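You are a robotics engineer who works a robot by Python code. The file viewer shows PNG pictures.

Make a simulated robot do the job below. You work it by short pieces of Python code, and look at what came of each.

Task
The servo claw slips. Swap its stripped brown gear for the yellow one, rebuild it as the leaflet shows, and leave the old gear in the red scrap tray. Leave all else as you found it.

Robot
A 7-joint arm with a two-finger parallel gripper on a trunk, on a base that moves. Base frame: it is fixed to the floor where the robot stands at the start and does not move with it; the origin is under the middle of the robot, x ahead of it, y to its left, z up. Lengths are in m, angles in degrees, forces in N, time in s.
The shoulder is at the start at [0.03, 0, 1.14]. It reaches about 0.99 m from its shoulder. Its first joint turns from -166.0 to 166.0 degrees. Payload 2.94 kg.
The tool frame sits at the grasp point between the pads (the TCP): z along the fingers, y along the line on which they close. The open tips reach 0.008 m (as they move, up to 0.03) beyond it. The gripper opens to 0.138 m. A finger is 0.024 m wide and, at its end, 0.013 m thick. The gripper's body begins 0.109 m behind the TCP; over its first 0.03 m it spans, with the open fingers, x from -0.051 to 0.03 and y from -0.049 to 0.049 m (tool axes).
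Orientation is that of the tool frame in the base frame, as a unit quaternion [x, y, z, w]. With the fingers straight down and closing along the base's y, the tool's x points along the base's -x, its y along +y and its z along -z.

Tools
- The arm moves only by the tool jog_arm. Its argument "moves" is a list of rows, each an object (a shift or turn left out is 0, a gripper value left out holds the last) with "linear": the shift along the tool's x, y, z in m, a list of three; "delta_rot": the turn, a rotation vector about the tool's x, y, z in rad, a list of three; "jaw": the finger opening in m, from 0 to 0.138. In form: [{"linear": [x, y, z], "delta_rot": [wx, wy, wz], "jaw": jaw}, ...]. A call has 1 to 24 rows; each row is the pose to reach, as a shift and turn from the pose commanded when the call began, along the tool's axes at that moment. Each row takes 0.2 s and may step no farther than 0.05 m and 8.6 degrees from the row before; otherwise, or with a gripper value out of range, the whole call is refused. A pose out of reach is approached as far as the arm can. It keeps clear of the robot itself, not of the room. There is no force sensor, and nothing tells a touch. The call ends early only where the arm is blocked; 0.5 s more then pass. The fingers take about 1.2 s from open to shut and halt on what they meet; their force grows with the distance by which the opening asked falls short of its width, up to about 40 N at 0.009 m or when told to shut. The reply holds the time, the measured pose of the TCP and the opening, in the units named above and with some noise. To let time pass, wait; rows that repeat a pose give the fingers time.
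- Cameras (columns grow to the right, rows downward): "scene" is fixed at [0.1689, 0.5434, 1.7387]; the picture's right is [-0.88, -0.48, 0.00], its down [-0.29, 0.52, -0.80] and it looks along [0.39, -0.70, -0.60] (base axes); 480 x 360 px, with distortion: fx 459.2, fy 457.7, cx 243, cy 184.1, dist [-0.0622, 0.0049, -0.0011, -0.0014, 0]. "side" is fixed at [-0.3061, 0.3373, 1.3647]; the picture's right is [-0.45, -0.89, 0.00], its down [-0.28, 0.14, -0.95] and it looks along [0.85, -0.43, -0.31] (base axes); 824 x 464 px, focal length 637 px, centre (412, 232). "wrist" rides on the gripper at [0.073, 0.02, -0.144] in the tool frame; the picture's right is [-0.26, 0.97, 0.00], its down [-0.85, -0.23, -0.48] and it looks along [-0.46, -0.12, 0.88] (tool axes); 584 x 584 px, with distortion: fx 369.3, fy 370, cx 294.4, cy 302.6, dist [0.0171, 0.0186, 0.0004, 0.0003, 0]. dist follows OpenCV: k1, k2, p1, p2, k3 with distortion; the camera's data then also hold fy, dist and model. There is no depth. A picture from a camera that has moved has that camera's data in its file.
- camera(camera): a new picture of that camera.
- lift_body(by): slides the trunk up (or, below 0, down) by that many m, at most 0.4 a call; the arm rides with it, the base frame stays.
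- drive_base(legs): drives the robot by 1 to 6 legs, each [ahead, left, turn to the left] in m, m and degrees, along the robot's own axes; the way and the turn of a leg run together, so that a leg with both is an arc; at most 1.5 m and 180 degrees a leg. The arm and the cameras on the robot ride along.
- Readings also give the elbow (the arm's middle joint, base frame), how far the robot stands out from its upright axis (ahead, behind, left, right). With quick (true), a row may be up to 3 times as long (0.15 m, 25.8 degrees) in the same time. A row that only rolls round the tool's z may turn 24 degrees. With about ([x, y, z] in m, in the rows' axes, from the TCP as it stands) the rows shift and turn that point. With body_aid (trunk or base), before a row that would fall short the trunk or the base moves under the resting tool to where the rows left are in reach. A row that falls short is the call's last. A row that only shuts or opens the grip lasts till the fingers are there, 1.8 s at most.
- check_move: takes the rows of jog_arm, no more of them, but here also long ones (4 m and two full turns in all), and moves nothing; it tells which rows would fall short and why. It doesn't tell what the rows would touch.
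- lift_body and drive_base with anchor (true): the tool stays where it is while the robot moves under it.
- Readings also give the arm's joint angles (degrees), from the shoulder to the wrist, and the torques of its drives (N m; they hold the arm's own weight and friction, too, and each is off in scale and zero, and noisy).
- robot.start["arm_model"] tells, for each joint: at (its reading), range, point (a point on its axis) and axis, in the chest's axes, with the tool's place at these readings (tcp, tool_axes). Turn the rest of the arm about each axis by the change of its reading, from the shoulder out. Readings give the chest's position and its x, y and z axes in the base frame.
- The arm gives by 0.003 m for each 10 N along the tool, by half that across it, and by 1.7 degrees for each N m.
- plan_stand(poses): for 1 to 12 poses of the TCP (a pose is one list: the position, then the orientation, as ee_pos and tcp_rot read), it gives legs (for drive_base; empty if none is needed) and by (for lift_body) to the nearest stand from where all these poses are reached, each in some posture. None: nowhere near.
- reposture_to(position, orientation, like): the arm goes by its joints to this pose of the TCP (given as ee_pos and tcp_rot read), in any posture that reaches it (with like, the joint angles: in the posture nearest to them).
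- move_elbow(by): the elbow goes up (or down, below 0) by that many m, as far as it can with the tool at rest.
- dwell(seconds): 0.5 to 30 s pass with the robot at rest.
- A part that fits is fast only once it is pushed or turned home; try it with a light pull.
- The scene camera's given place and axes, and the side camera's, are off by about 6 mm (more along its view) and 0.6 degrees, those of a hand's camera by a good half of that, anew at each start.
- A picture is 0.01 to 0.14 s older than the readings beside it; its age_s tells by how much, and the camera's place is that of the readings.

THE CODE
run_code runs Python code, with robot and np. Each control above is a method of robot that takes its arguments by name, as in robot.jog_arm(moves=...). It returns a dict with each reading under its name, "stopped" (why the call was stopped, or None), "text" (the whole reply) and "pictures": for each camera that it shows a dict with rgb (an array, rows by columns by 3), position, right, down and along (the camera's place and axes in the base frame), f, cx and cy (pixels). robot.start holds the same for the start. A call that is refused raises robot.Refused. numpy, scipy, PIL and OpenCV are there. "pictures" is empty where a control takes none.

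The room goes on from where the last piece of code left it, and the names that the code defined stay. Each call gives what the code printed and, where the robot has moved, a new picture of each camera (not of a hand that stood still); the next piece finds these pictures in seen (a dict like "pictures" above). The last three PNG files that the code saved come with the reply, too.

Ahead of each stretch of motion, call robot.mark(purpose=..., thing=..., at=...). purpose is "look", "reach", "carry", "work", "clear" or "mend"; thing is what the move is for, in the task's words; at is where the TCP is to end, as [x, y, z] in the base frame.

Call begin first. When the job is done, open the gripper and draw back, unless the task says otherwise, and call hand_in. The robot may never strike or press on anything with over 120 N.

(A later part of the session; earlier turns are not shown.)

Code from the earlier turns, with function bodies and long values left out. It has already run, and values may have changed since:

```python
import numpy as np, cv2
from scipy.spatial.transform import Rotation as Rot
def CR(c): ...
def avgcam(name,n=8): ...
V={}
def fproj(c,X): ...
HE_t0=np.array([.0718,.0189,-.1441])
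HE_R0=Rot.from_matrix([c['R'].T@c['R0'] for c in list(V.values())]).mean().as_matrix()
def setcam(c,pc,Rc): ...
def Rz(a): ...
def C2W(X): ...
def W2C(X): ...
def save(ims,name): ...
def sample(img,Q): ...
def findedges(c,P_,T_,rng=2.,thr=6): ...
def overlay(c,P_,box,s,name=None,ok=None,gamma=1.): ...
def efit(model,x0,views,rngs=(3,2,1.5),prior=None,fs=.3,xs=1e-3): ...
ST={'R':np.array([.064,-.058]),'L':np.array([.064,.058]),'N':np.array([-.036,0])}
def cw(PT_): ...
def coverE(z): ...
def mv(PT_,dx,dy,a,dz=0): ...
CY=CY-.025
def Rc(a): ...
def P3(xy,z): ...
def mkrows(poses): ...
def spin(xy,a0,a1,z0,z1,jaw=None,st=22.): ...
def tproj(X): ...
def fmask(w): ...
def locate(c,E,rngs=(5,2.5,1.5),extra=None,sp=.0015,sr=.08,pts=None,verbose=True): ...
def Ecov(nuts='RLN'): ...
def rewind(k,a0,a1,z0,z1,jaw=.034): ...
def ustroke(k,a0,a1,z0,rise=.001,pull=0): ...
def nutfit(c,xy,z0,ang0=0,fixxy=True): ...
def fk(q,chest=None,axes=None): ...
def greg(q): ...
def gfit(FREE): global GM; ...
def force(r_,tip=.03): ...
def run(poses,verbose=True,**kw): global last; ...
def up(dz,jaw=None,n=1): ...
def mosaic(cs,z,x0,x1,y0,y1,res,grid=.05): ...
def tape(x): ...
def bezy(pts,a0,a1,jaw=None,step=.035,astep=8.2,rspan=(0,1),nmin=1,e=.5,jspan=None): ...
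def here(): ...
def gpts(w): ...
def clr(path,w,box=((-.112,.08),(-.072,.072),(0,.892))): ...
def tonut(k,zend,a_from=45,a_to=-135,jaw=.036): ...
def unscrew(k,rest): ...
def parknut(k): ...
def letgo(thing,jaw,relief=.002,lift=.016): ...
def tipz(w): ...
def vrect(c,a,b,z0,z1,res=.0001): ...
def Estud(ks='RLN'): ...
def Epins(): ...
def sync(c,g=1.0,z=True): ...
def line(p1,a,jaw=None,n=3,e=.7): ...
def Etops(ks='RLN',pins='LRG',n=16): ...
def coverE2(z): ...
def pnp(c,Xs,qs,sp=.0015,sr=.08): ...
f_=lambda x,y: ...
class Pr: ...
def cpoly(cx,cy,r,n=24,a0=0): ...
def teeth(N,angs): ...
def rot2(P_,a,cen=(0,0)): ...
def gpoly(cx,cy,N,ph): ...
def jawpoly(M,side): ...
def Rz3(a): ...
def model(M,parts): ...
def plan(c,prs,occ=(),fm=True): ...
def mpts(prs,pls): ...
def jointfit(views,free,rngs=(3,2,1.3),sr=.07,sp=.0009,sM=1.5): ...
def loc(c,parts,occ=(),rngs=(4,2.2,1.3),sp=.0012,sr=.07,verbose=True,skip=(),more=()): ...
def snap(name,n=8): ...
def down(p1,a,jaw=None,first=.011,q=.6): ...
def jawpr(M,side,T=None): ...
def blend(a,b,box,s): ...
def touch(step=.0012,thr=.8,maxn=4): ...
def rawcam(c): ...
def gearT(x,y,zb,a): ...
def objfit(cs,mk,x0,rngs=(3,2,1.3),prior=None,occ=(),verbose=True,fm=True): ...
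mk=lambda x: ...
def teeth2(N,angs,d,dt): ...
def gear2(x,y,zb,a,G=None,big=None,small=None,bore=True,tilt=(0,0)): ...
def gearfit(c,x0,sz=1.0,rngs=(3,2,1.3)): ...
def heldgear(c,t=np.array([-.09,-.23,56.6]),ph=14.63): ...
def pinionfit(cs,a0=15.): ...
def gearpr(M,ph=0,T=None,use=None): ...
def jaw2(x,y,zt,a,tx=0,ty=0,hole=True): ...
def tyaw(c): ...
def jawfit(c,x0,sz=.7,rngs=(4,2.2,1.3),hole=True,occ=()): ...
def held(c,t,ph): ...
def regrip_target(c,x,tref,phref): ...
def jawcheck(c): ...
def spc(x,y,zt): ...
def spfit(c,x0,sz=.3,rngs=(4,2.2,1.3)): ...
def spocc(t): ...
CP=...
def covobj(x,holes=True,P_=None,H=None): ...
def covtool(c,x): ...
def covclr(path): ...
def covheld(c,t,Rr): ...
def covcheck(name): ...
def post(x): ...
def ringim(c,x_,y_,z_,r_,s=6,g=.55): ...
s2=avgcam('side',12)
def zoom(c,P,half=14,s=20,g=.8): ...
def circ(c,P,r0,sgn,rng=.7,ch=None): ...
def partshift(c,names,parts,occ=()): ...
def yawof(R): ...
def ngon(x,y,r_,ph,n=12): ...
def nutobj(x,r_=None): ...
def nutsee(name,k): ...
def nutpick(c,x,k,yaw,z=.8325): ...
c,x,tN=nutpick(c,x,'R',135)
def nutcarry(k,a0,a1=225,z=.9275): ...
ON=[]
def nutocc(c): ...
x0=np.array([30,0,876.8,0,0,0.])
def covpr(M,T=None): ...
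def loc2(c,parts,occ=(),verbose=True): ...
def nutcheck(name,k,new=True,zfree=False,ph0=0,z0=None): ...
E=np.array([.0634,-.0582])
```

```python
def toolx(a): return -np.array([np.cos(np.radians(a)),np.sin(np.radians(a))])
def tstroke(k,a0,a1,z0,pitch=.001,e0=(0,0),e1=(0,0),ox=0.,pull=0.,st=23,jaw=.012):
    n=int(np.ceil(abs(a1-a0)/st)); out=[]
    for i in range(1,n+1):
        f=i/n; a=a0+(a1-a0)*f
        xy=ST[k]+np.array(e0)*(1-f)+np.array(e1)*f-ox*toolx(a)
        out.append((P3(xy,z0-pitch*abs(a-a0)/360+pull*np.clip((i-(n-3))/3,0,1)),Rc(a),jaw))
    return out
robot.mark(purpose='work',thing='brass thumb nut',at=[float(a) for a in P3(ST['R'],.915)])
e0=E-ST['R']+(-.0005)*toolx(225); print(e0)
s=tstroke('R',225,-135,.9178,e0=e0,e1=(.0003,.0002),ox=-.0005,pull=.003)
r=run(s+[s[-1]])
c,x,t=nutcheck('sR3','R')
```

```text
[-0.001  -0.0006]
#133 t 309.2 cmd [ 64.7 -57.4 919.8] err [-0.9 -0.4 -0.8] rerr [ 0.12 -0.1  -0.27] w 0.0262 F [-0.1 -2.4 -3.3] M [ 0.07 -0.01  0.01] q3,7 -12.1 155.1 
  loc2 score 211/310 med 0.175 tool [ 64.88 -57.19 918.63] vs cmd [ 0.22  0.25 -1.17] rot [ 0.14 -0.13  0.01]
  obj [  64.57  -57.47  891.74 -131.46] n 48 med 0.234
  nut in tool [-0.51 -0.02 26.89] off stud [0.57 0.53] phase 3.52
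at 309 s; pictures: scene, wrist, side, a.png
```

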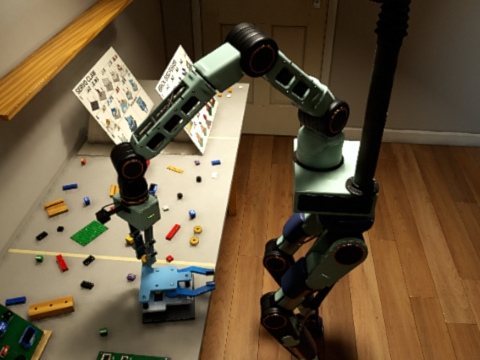

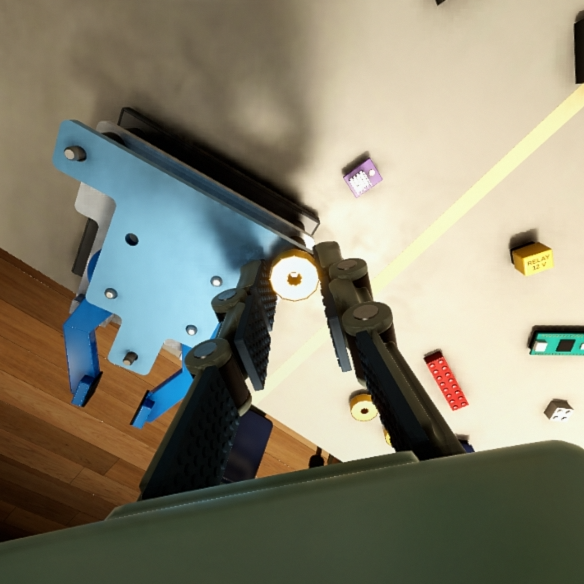

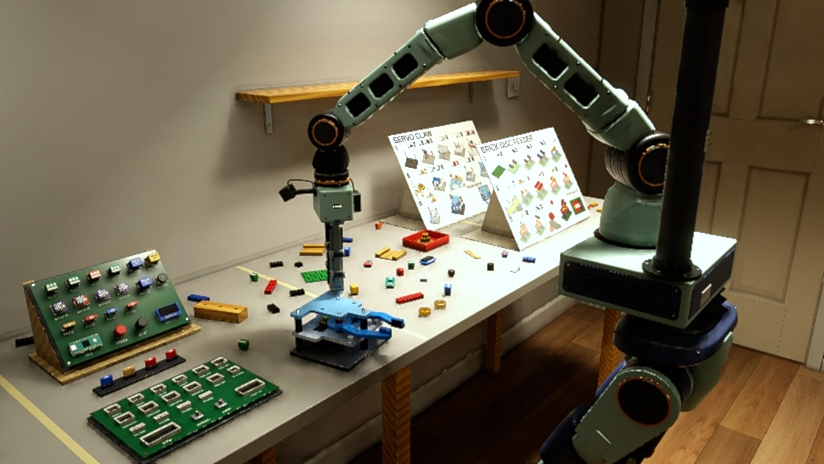

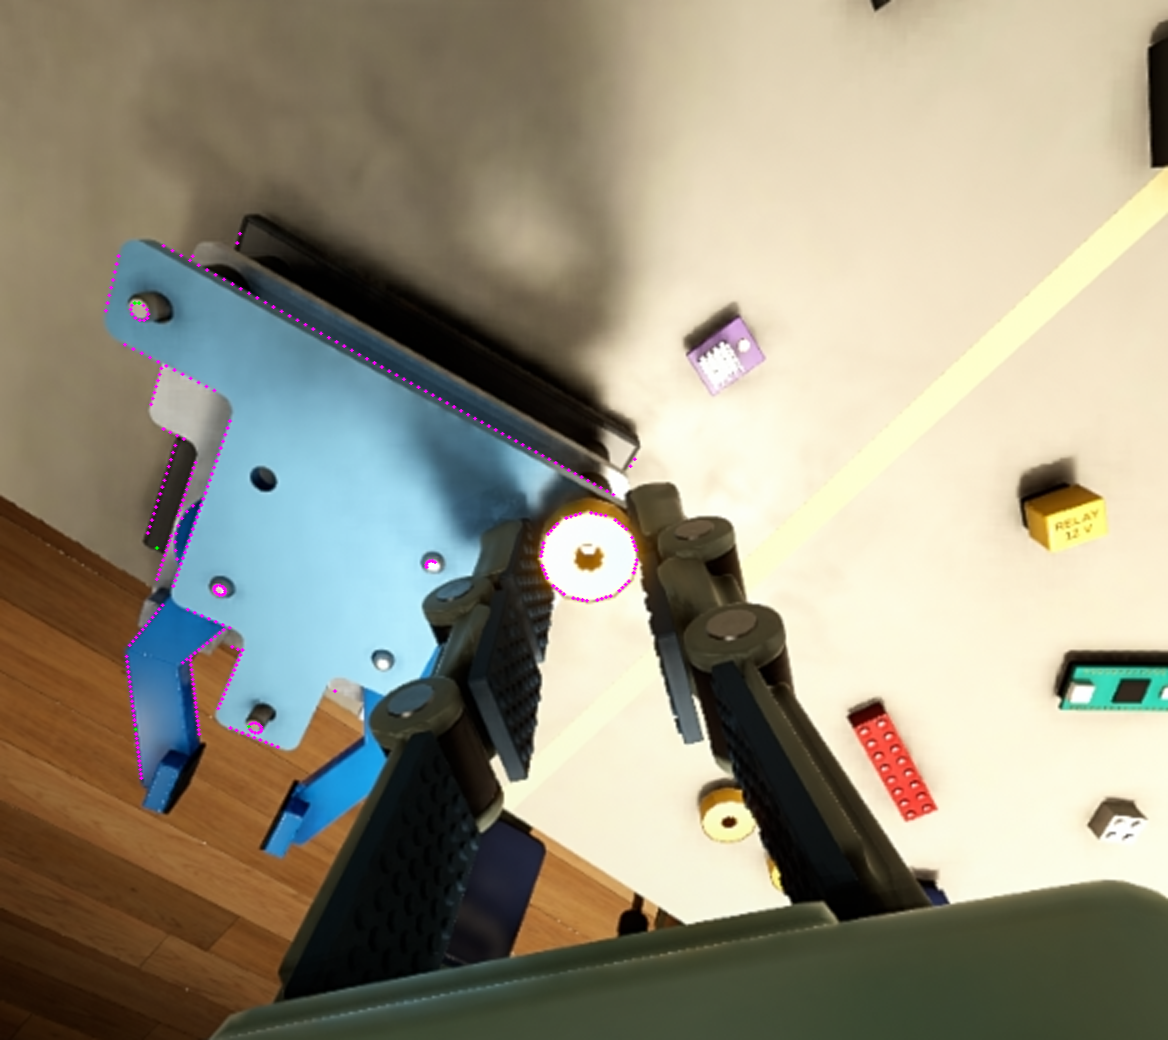

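```python
EO={'R':((-.0008,-.0003),(.0002,-.0002))}
def wind(k,a0,a1,z0,z1,jaw=.034,st=23):
    e225,e135=map(np.array,EO[k]); ee=lambda a:e135+(e225-e135)*(a+135)/360
    n=int(np.ceil(abs(a1-a0)/st))
    return [(P3(ST[k]+ee(a0),z0),Rc(a0),jaw)]+[(P3(ST[k]+ee(a0+(a1-a0)*i/n),z0+(z1-z0)*i/n),Rc(a0+(a1-a0)*i/n),jaw) for i in range(1,n+1)]
def turn(k,a0,a1,z0,grip=True,st=23,jaw=.012):
    s=wind(k,a0,a1,z0,z0-.001*(a0-a1)/360,jaw,st)
    return s if grip else s[1:]
k='R'
z=.9182
r=run(wind(k,-135,225,.9188,z)); r=run(turn(k,225,-135,z)); c,x,t=nutcheck('sR4',k,zfree=True)
z-=.001
r=run(wind(k,-135,225,z,z)); r=run(turn(k,225,-135,z)); c,x,t=nutcheck('sR5',k,zfree=True)
```

```text
#134 t 313.0 cmd [ 63.2 -58.3 918.2] err [0.4 1.1 0.5] rerr [ 0.25 -0.21  0.14] w 0.0341 F [-0.   0.2  1. ] M [-0.01  0.    0.06] q3,7 63.3 -161.7 
#135 t 317.2 cmd [ 64.2 -58.2 917.2] err [-0.6  0.3  0.4] rerr [ 0.12 -0.1  -0.18] w 0.0261 F [-2.9 -0.2 -1.3] M [ 0.06 -0.01  0.09] q3,7 -11.3 155.5 
  loc2 score 203/304 med 0.175 tool [ 64.77 -57.3  917.15] vs cmd [ 0.57  0.9  -0.05] rot [ 0.16 -0.18 -0.01]
  obj [  64.17  -57.87  889.61 -135.18] n 48 med 0.144
  nut in tool [-0.93 -0.03 27.54] off stud [0.17 0.13] phase -0.16
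#136 t 321.3 cmd [ 63.2 -58.3 917.2] err [0.5 0.2 0.9] rerr [-0.01  0.11  0.05] w 0.0335 F [ 0.2 -0.1  0.4] M [-0.02  0.02  0.08] q3,7 63.6 -161.6 
#137 t 325.6 cmd [ 64.2 -58.2 916.2] err [-0.8  0.   1. ] rerr [ 0.12 -0.1  -0.43] w 0.0261 F [-2.1 -1.6 -0.6] M [-0.   -0.01  0.08] q3,7 -11.2 155.9 
  loc2 score 188/301 med 0.200 tool [ 64.51 -57.56 916.5 ] vs cmd [0.31 0.64 0.3 ] rot [ 0.18 -0.15 -0.2 ]
  obj [  64.17  -57.86  888.54 -135.68] n 48 med 0.16
  nut in tool [-0.57 -0.01 27.96] off stud [0.17 0.14] phase -0.48
at 326 s; pictures: scene, wrist, side, a.png
```

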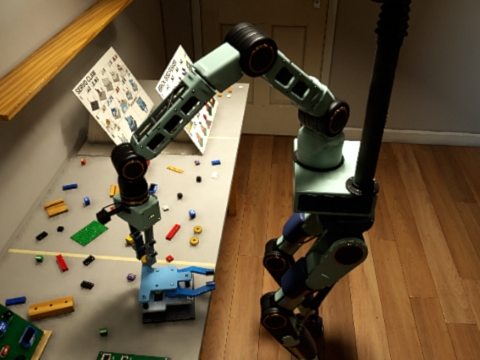

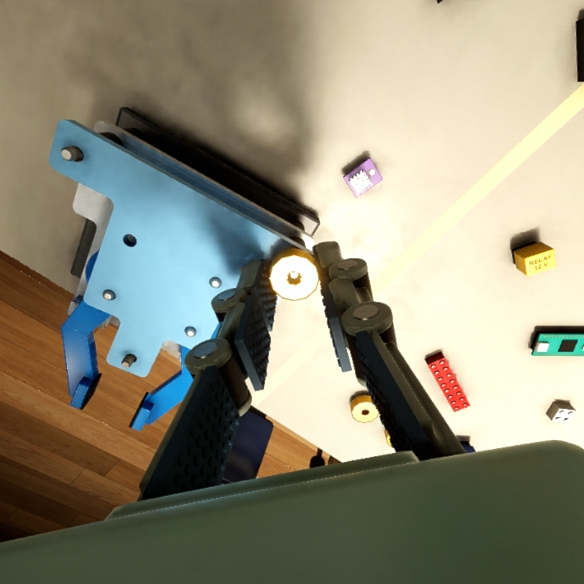

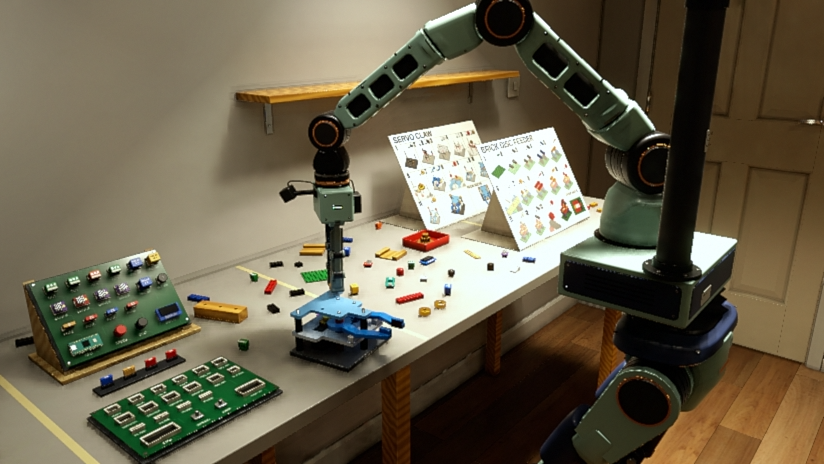

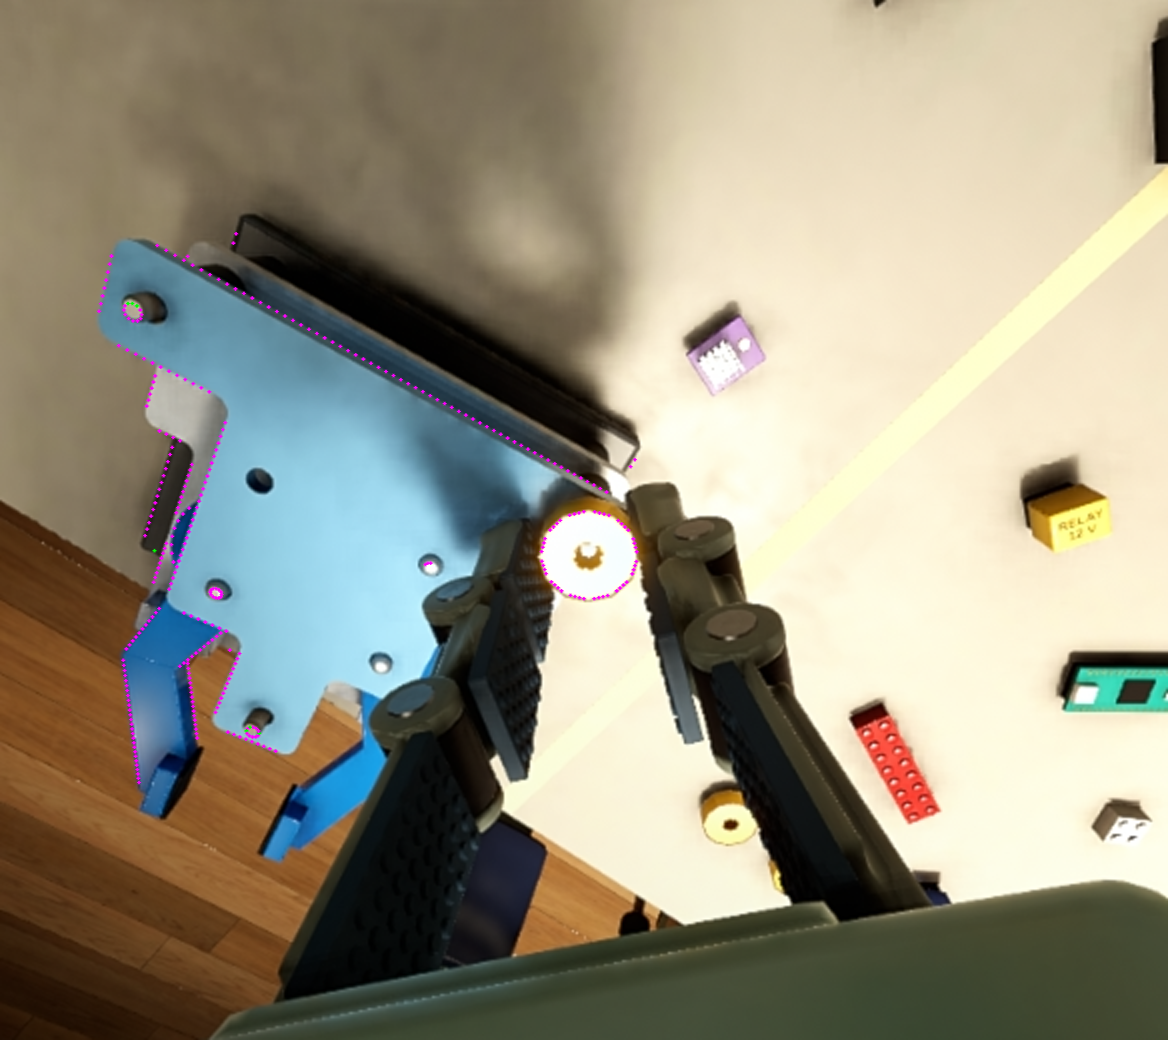

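```python
ks=['nR3','nR4','nR5','nR6','nR7','nR8','nR9','nN0','nN_t1','nL0','nL_t1','sR2','sR3','sR4','sR5']
ims=[]
for k_ in ks:
    c=V[k_]
    if 'tp' not in c: rawcam(c)
    print(k_,np.round(W2C(c['cp'])*1000,1) if 'cp' in c else '',round(tyaw(c)),c.get('w'))
    im=cv2.resize(c['rgb'][245:305,264:324],None,fx=5,fy=5,interpolation=cv2.INTER_CUBIC).astype(np.uint8).copy()
    cv2.putText(im,k_,(5,20),0,.7,(255,0,255),2); ims.append(im)
save(np.vstack([np.hstack(ims[i:i+5]) for i in (0,5,10)]),'a.png')
```

```text
nR3 [ 64.  -58.  915.5] -135 0.026
nR4 [ 64. -58. 915.] -135 0.0341
nR5 [ 64.  -58.  917.2] -135 0.0261
nR6 [ 64.  -58.  915.5] -135 0.0336
nR7 [ 64.  -58.  917.8] -135 0.0257
nR8 [ 64.  -58.  919.3] -135 0.0257
nR9 [ 64.  -58.  919.8] -135 0.0258
nN0 [-36.  -0. 915.] -135 0.0358
nN_t1 [-36.   -0.  916.3] -135 0.026
nL0 [ 64.   58.  915.5] -135 0.0355
nL_t1 [ 64.   58.  916.3] -135 0.0261
sR2 [ 63.4 -58.2 917.8] -135 0.0262
sR3 [ 64.7 -57.4 919.8] -135 0.0262
sR4 [ 64.2 -58.2 917.2] -135 0.0261
sR5 [ 64.2 -58.2 916.2] -135 0.0261
at 326 s; pictures: a.png
```

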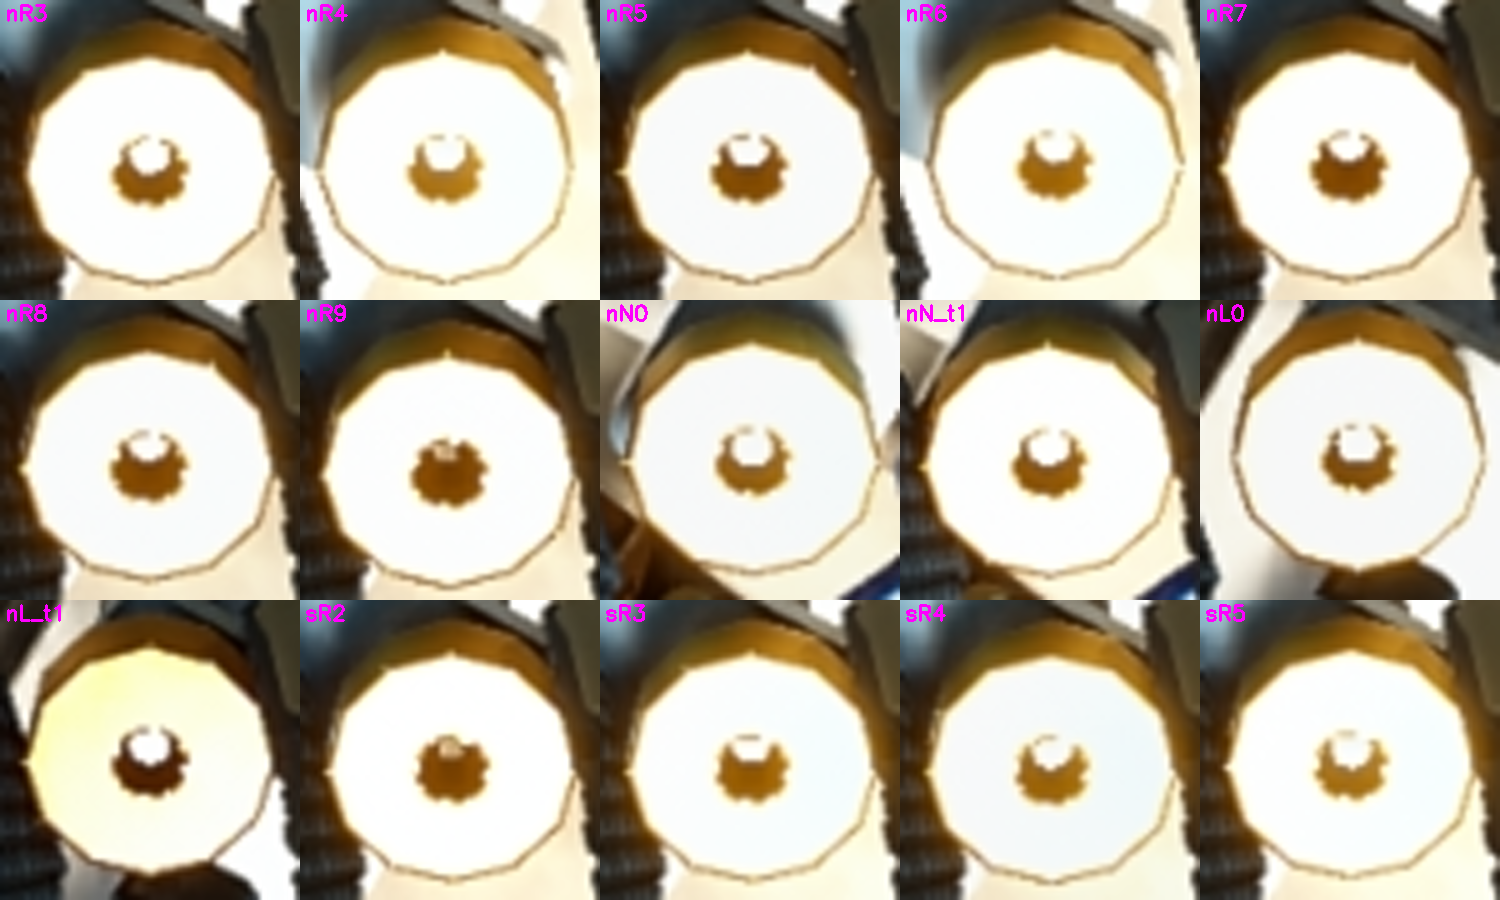

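```python
def crescent(c,show=False):
    b=c['rgb'][...,2].astype(float); w=b[262:292,279:309]
    up_=cv2.resize(w,None,fx=10,fy=10,interpolation=cv2.INTER_CUBIC); hi=np.percentile(up_,85); lo=np.percentile(up_,1)
    d=np.clip((hi-up_)/(hi-lo),0,1); yy,xx=np.mgrid[:300,:300]
    m=d>.5; n,lab,stt,cen=cv2.connectedComponentsWithStats(m.astype(np.uint8)); 
    j=1+np.argmin([np.hypot(*(cen[i]-[150,150]))+(1e3 if stt[i,4]<800 else 0) for i in range(1,n)]); x0=int(cen[j][0]); 
    prof=d[:,x0-12:x0+13].mean(1); y0=int(cen[j][1])+8
    i=y0
    while prof[i]>.5:i+=1
    k=y0
    while prof[k]>.5:k-=1
    return (i-k)/10,stt[j,2]/10
for k_ in ks:
    try: a,b=crescent(V[k_]); print(k_,a,b,round(a-(b-15),2))
    except Exception as e: print(k_,e)
```

```text
nR3 6.2 15.1 6.1
nR4 6.3 14.7 6.6
nR5 7.2 15.0 7.2
nR6 7.2 14.7 7.5
nR7 7.9 15.2 7.7
nR8 7.9 15.2 7.7
nR9 12.1 15.1 12.0
nN0 5.7 14.7 6.0
nN_t1 6.3 14.8 6.5
nL0 5.8 14.7 6.1
nL_t1 6.3 15.2 6.1
sR2 12.8 14.5 13.3
sR3 8.0 14.2 8.8
sR4 6.8 14.2 7.6
sR5 6.1 14.5 6.6
at 326 s; pictures: none, as the robot has not moved
```

```python
z=.9160
r=run(wind(k,-135,225,.9162,z))
r=run(turn(k,225,110,z)); a=110
zz=lambda a:z-.001*(225-a)/360
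def mz(r,n=1): return force(r)[1][2]
while a>-135 and mz(r)<.19:
    a1=max(a-20,-135); r=run(turn(k,a,a1,zz(a),grip=False)); a=a1
    print('     yaw',a,'tau7',r['joint torques'][6])
c,x,t=nutcheck('sR6',k,zfree=True)
```

```text
#138 t 329.7 cmd [ 63.2 -58.3 916. ] err [0.7 0.6 1. ] rerr [ 0.24 -0.09  0.21] w 0.0337 F [ 0.1 -0.   1.5] M [-0.02  0.05  0.05] q3,7 63.8 -161.6 
#139 t 331.8 cmd [ 63.5 -58.3 915.7] err [0.5 0.4 0.8] rerr [-0.11 -0.23 -0.56] w 0.0259 F [ 1.7 -2.2 -1.9] M [0.03 0.03 0.08] q3,7 44.0 -55.6 
#140 t 332.3 cmd [ 63.6 -58.3 915.6] err [-0.7 -0.3  0.3] rerr [-0.15 -0.21 -0.2 ] w 0.0259 F [-0.3 -3.2 -1. ] M [-0.   -0.01  0.05] q3,7 41.2 -37.5 
     yaw 90 tau7 0.25
#141 t 332.9 cmd [ 63.6 -58.3 915.6] err [-0.7 -0.3  0.3] rerr [-0.11 -0.03 -0.18] w 0.0259 F [-0.9 -2.7  0.1] M [-0.04  0.    0.1 ] q3,7 36.7 -20.1 
     yaw 70 tau7 0.3
#142 t 333.6 cmd [ 63.7 -58.3 915.5] err [-0.7 -0.4  0.3] rerr [-0.1  -0.13 -0.24] w 0.0259 F [-1.9 -2.7 -2.8] M [-0.01 -0.05  0.05] q3,7 32.1 -2.8 
     yaw 50 tau7 0.24
#143 t 334.2 cmd [ 63.7 -58.2 915.5] err [-0.8 -0.3  0.3] rerr [0.   0.   0.12] w 0.0259 F [-0.1 -1.  -0.1] M [0.02 0.05 0.11] q3,7 27.5 14.1 
     yaw 30 tau7 0.32
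#144 t 334.9 cmd [ 63.8 -58.2 915.4] err [-0.8 -0.4  0.3] rerr [-0.14 -0.09  0.  ] w 0.0259 F [-0.2 -0.5  0.2] M [-0.03  0.04  0.04] q3,7 22.7 31.4 
     yaw 10 tau7 0.24
#145 t 335.4 cmd [ 63.9 -58.2 915.3] err [-0.8 -0.3  0.4] rerr [-0.11  0.04  0.04] w 0.0259 F [-0.3 -0.2 -0.2] M [-0.03  0.02  0.07] q3,7 17.8 48.2 
     yaw -10 tau7 0.26
#146 t 336.0 cmd [ 63.9 -58.2 915.3] err [-0.9 -0.3  0.3] rerr [-0.19  0.12  0.14] w 0.0259 F [-0.1  0.5  0.2] M [-0.06 -0.05 -0.  ] q3,7 14.7 66.2 
     yaw -30 tau7 0.18
#147 t 336.6 cmd [ 64.  -58.2 915.2] err [-1.  -0.4  0.4] rerr [-0.01  0.16 -0.08] w 0.0259 F [ 0.1  0.4 -0.9] M [-0.    0.03  0.05] q3,7 9.7 83.3 
     yaw -50 tau7 0.25
#148 t 337.2 cmd [ 64.  -58.2 915.2] err [-1.  -0.5  0.3] rerr [0.11 0.23 0.16] w 0.0259 F [-0.2 -0.4 -0. ] M [0.   0.02 0.09] q3,7 4.9 100.0 
     yaw -70 tau7 0.29
#149 t 337.8 cmd [ 64.1 -58.2 915.1] err [-1.  -0.5  0.4] rerr [0.2  0.11 0.06] w 0.0259 F [ 0.1  0.1 -1. ] M [0.07 0.04 0.16] q3,7 0.0 116.8 
     yaw -90 tau7 0.38
#150 t 338.5 cmd [ 64.1 -58.2 915.1] err [-1.1 -0.6  0.3] rerr [ 0.36 -0.   -0.18] w 0.0259 F [-1.9 -0.1 -1.4] M [-0.01 -0.05  0.06] q3,7 -5.1 134.1 
     yaw -110 tau7 0.26
#151 t 339.0 cmd [ 64.2 -58.2 915. ] err [-1.2 -0.6  0.4] rerr [ 0.36 -0.07  0.17] w 0.0259 F [-2.3  0.3 -0.6] M [-0.   -0.02  0.18] q3,7 -10.0 150.7 
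     yaw -130 tau7 0.38
#152 t 339.6 cmd [ 64.2 -58.2 915. ] err [-1.2 -0.6  0.4] rerr [ 0.48 -0.19 -0.11] w 0.0259 F [-1.9 -0.1  0. ] M [ 0.03 -0.01  0.16] q3,7 -11.2 155.2 
     yaw -135 tau7 0.37
  loc2 score 199/302 med 0.175 tool [ 63.58 -57.86 914.33] vs cmd [-0.62  0.34 -0.67] rot [ 0.31 -0.22  0.01]
  obj [  64.17  -57.85  889.75 -140.42] n 46 med 0.34
  nut in tool [ 0.26  0.44 24.58] off stud [0.17 0.15] phase -5.43
at 340 s; pictures: scene, wrist, side, a.png
```

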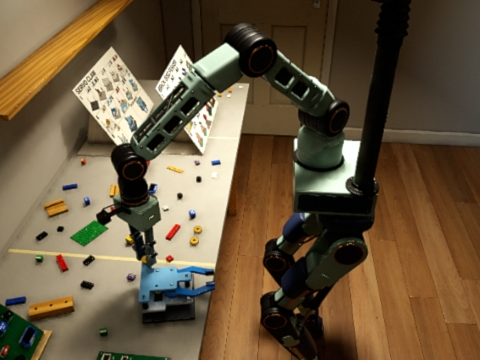

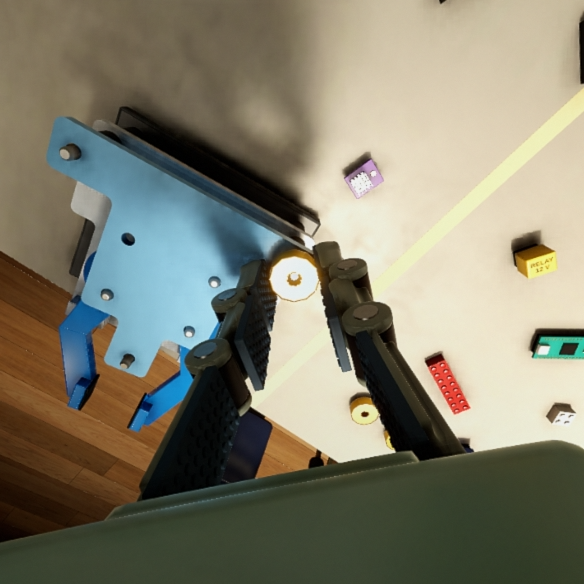

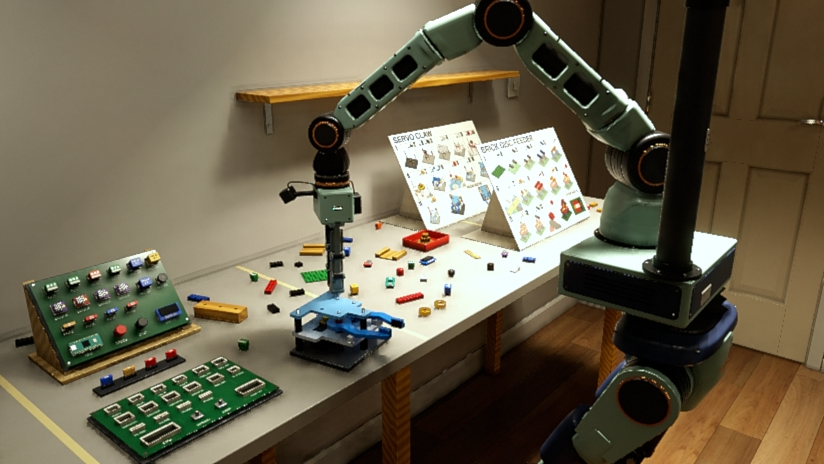

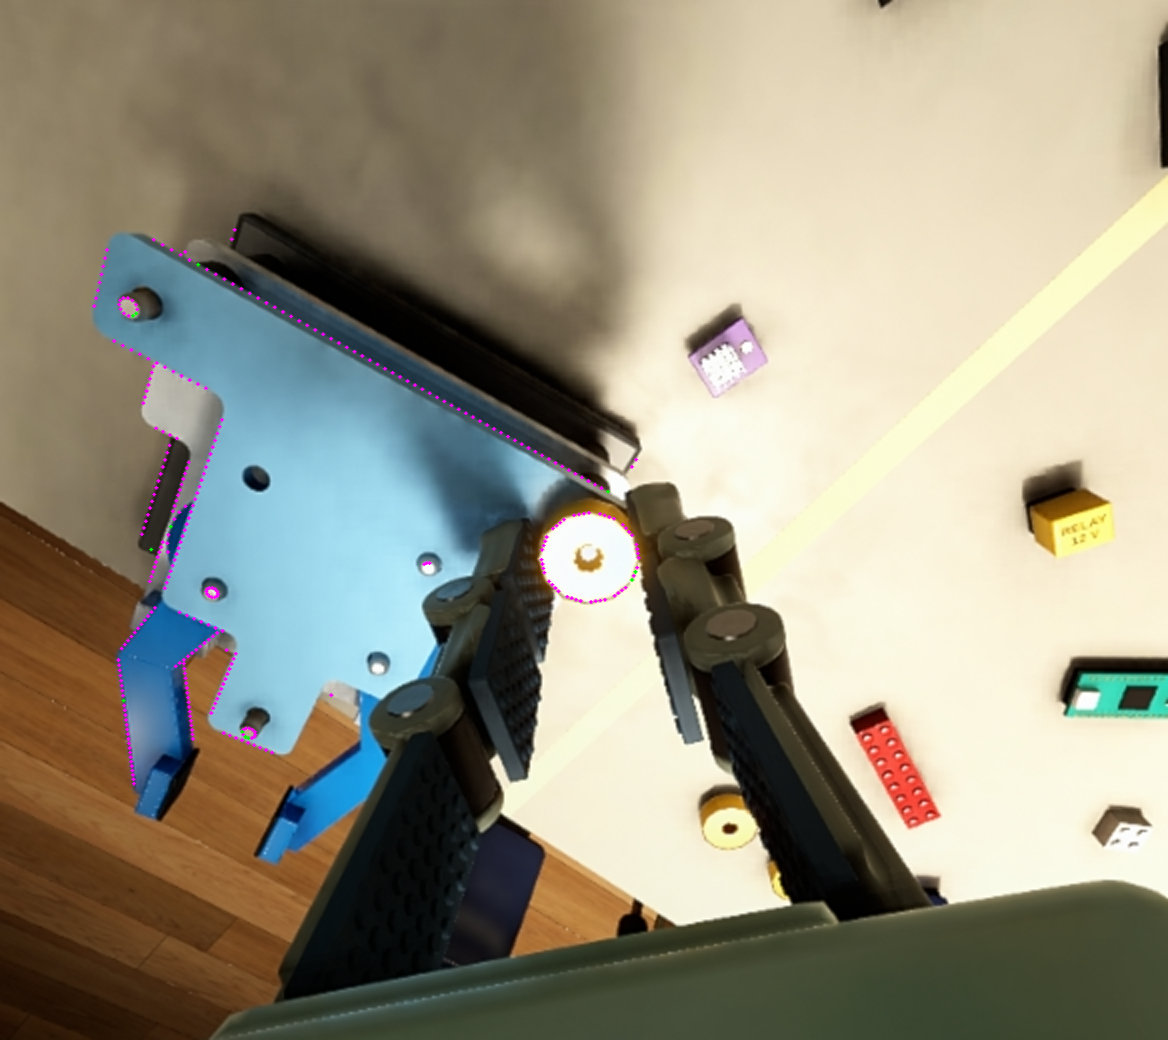

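```python
rr=robot.camera(camera='side'); print([k_ for k_ in rr.keys()])
def favg(n=12):
    rs=[robot.camera(camera='scene') for _ in range(n)]
    if 'joint torques' not in rs[0]: return None
    F_=np.array([np.r_[force(r_)] for r_ in rs]); print('  avg F,M',np.round(F_.mean(0),3),'sd',np.round(F_.std(0),3),'tau7',np.mean([r_['joint torques'][6] for r_ in rs]))
    return F_.mean(0)
favg()
print(crescent(V['sR6']))
ims=[]
for k_ in ['nN0','nL0','nR3','sR5','sR6']:
    im=cv2.resize(V[k_]['rgb'][245:305,264:324],None,fx=5,fy=5,interpolation=cv2.INTER_CUBIC).astype(np.uint8).copy()
    cv2.putText(im,k_,(5,20),0,.7,(255,0,255),2); ims.append(im)
save(np.hstack(ims),'a.png')
for k_ in ['sR2','sR3','sR4','sR5','sR6']:
    c=V[k_]; print(k_,partshift(c,['base'],['jaw','brown','sp','cover']),partshift(c,['cover'],['jaw','brown','sp','cover']),partshift(c,['jawL'],['jaw','brown','sp','cover']), np.round(c['err']@Rz(CY)*1000,2))
s5=avgcam('side',12); save(np.hstack([cv2.resize(s['rgb'][275:375,280:410],None,fx=6,fy=6,interpolation=cv2.INTER_CUBIC) for s in (s2,s5)]),'b.png')
```

```text
['stopped', 'text', 'taken', 'pictures']
(5.3, np.float64(14.5))
sR2 base [ 0.    0.54 -0.02] n18 0.08 cover [-0.02  0.01 -0.06] n138 0.07 jawL [-0.07  0.08  0.17] n73 0.16 [1.51 1.03 1.45]
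sR3 base [-1.38  0.35 -0.18] n19 0.07 cover [-0.02  0.   -0.1 ] n139 0.07 jawL [-0.09  0.05  0.12] n74 0.21 [ 0.22  0.25 -1.17]
sR4 base [-1.14  0.33 -0.17] n20 0.12 cover [-0.04  0.01 -0.13] n139 0.07 jawL [-0.02  0.64  0.78] n73 0.22 [ 0.57  0.9  -0.05]
sR5 base [-1.26  0.33 -0.13] n19 0.07 cover [-0.04 -0.01 -0.15] n139 0.07 jawL [-0.14  0.9   1.03] n71 0.22 [0.31 0.64 0.3 ]
sR6 base [-0.    0.01 -0.23] n18 0.09 cover [ 0.    0.12 -0.09] n137 0.08 jawL [-0.43 -0.05  0.05] n71 0.21 [-0.62  0.34 -0.67]
at 340 s; pictures: a.png, b.png
```

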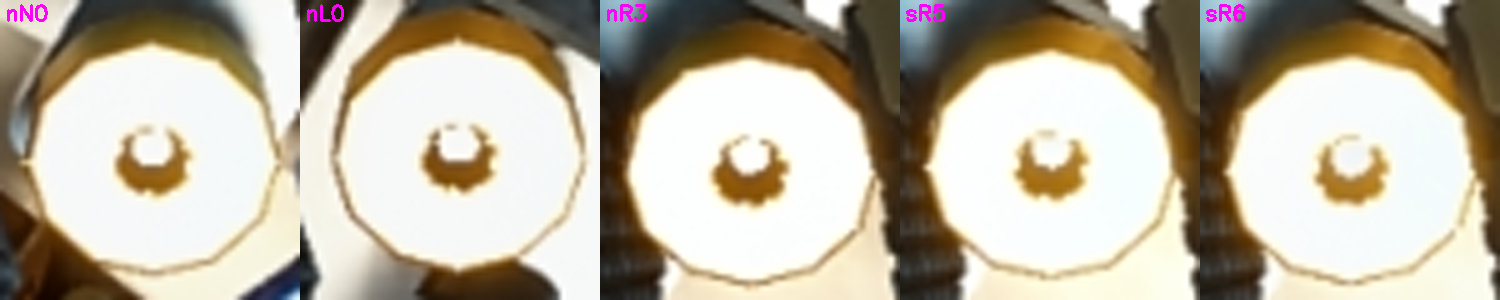

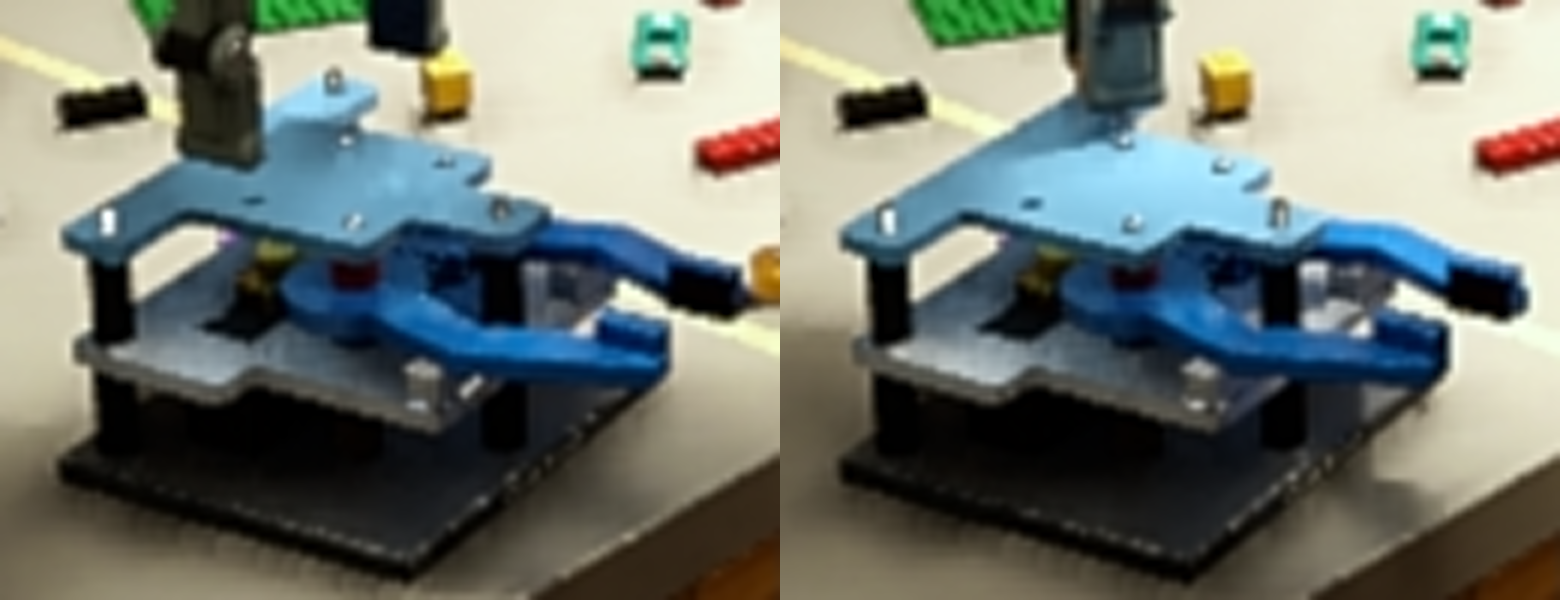

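```python
print(robot.check_move(moves=mkrows(turn(k,-135,-146,zz(-135),grip=False)))['text'][:300])
a=-135
for a1 in (-140.5,-146):
    r=run(turn(k,a,a1,zz(a),grip=False)); a=a1; print('     yaw',a,'tau7',r['joint torques'][6])
    if mz(r)>.3: break
c=snap('sR7'); loc2(c,['jaw','brown','sp','cover'],occ=nutocc)
save(cv2.resize(c['rgb'][245:305,264:324],None,fx=8,fy=8,interpolation=cv2.INTER_CUBIC),'a.png')
```

```text
every row is in reach
#153 t 340.2 cmd [ 64.2 -58.2 915. ] err [-1.3 -0.5  0.4] rerr [ 0.23 -0.1   0.34] w 0.0259 F [-1.9  0.  -0.3] M [ 0.01 -0.03  0.22] q3,7 -12.5 159.6 
     yaw -140.5 tau7 0.42
#154 t 340.8 cmd [ 64.2 -58.2 915. ] err [-1.2 -0.6  0.4] rerr [ 0.11 -0.12 -0.07] w 0.0259 F [-1.9  0.4 -3. ] M [ 0.02 -0.04  0.18] q3,7 -14.0 164.5 
     yaw -146 tau7 0.38
  loc2 score 151/271 med 0.200 tool [ 63.59 -58.16 914.19] vs cmd [-0.64  0.03 -0.78] rot [ 0.27 -0.02  0.13]
at 341 s; pictures: scene, wrist, side, a.png
```

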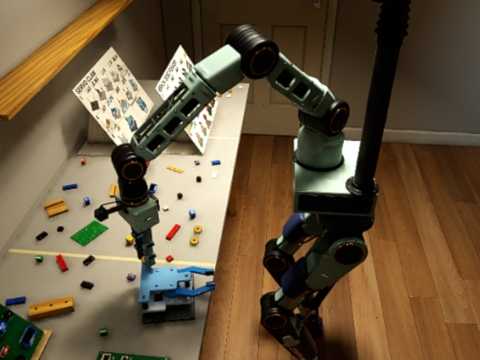

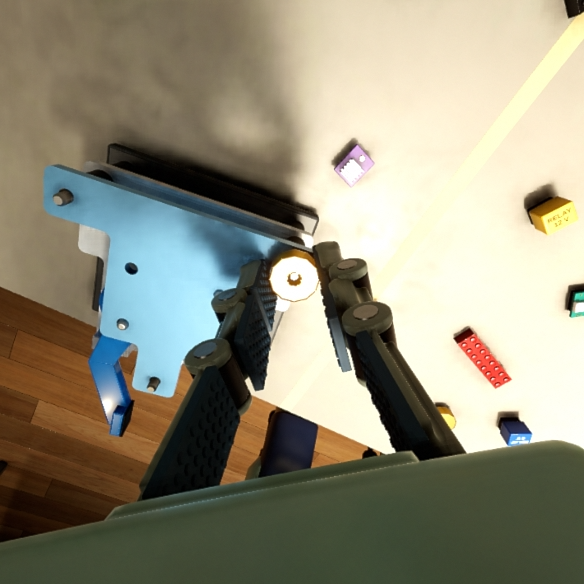

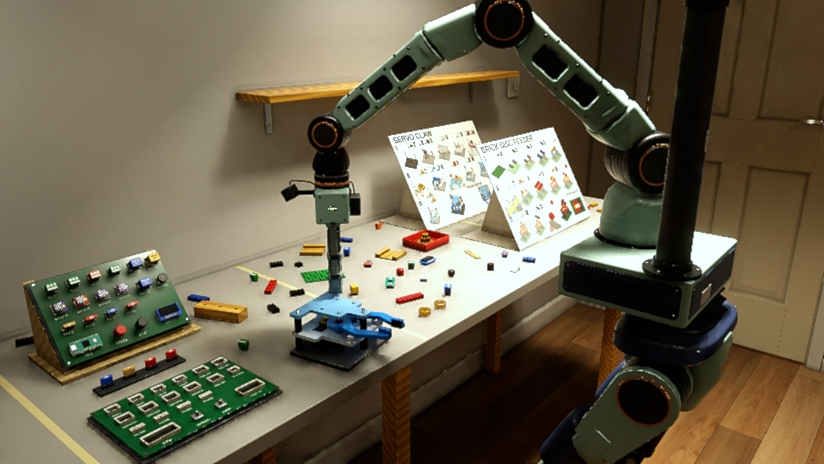

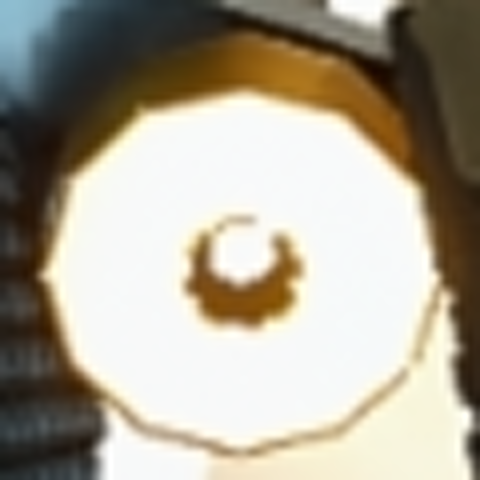

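```python
r=run(wind(k,-146,-26,.9150,.9152))
a=-26; r=run(turn(k,a,a-8,.9152)); a-=8; print('     yaw',a,'tau7',r['joint torques'][6])
for i in range(8):
    if mz(r)>.3: break
    r=run(turn(k,a,a-10,.9151,grip=False)); a-=10; print('     yaw',a,'tau7',r['joint torques'][6])
c=snap('sR8'); loc2(c,['jaw','brown','sp','cover'],occ=nutocc)
overlay(c,c['E'][0],(0,0,584,520),2,'a.png',c['ok'])
s6=avgcam('side',12); save(np.hstack([cv2.resize(s['rgb'][275:375,280:410],None,fx=6,fy=6,interpolation=cv2.INTER_CUBIC) for s in (s5,s6)]),'b.png')
```

```text
#155 t 342.8 cmd [ 63.9 -58.2 915.2] err [-1.3  0.6 -0.2] rerr [-0.06 -0.1   0.39] w 0.0337 F [0.2 0.  0.3] M [-0.02 -0.03  0.05] q3,7 12.6 60.8 
#156 t 344.0 cmd [ 63.9 -58.2 915.2] err [-1.7  0.3 -0.4] rerr [-0.03 -0.25  0.47] w 0.0257 F [-0.4 -2.2  0. ] M [0.01 0.04 0.22] q3,7 10.6 67.6 
     yaw -34 tau7 0.43
#157 t 344.6 cmd [ 63.9 -58.2 915.1] err [-1.7  0.3 -0.3] rerr [-0.16 -0.02  0.15] w 0.0257 F [-0.5 -2.5 -1.2] M [ 0.02 -0.    0.21] q3,7 8.0 76.3 
     yaw -44 tau7 0.41
#158 t 345.1 cmd [ 64.  -58.2 915.1] err [-1.8  0.3 -0.3] rerr [-0.16 -0.16  0.21] w 0.0257 F [-0.8 -2.8 -1.4] M [0.03 0.01 0.23] q3,7 5.6 84.8 
     yaw -54 tau7 0.44
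#159 t 345.7 cmd [ 64.  -58.2 915.1] err [-0.6  0.5  0. ] rerr [-0.01 -0.16  0.12] w 0.0257 F [-1.1 -2.5 -0.2] M [-0.    0.01  0.22] q3,7 4.4 93.9 
     yaw -64 tau7 0.42
#160 t 346.2 cmd [ 64.  -58.2 915.1] err [-0.8  0.5  0. ] rerr [0.   0.   0.03] w 0.0257 F [-1.1 -2.8 -0.5] M [0.02 0.02 0.24] q3,7 1.9 102.5 
     yaw -74 tau7 0.44
#161 t 346.7 cmd [ 64.1 -58.2 915.1] err [-1.   0.5 -0.1] rerr [-0.1  -0.06  0.26] w 0.0257 F [-0.9 -3.  -0.8] M [0.05 0.01 0.32] q3,7 -0.6 110.8 
     yaw -84 tau7 0.53
  loc2 score 204/429 med 0.325 tool [ 63.03 -58.17 914.45] vs cmd [-1.03  0.05 -0.62] rot [-0.1  -0.12  0.41]
at 347 s; pictures: scene, wrist, side, a.png, b.png
```

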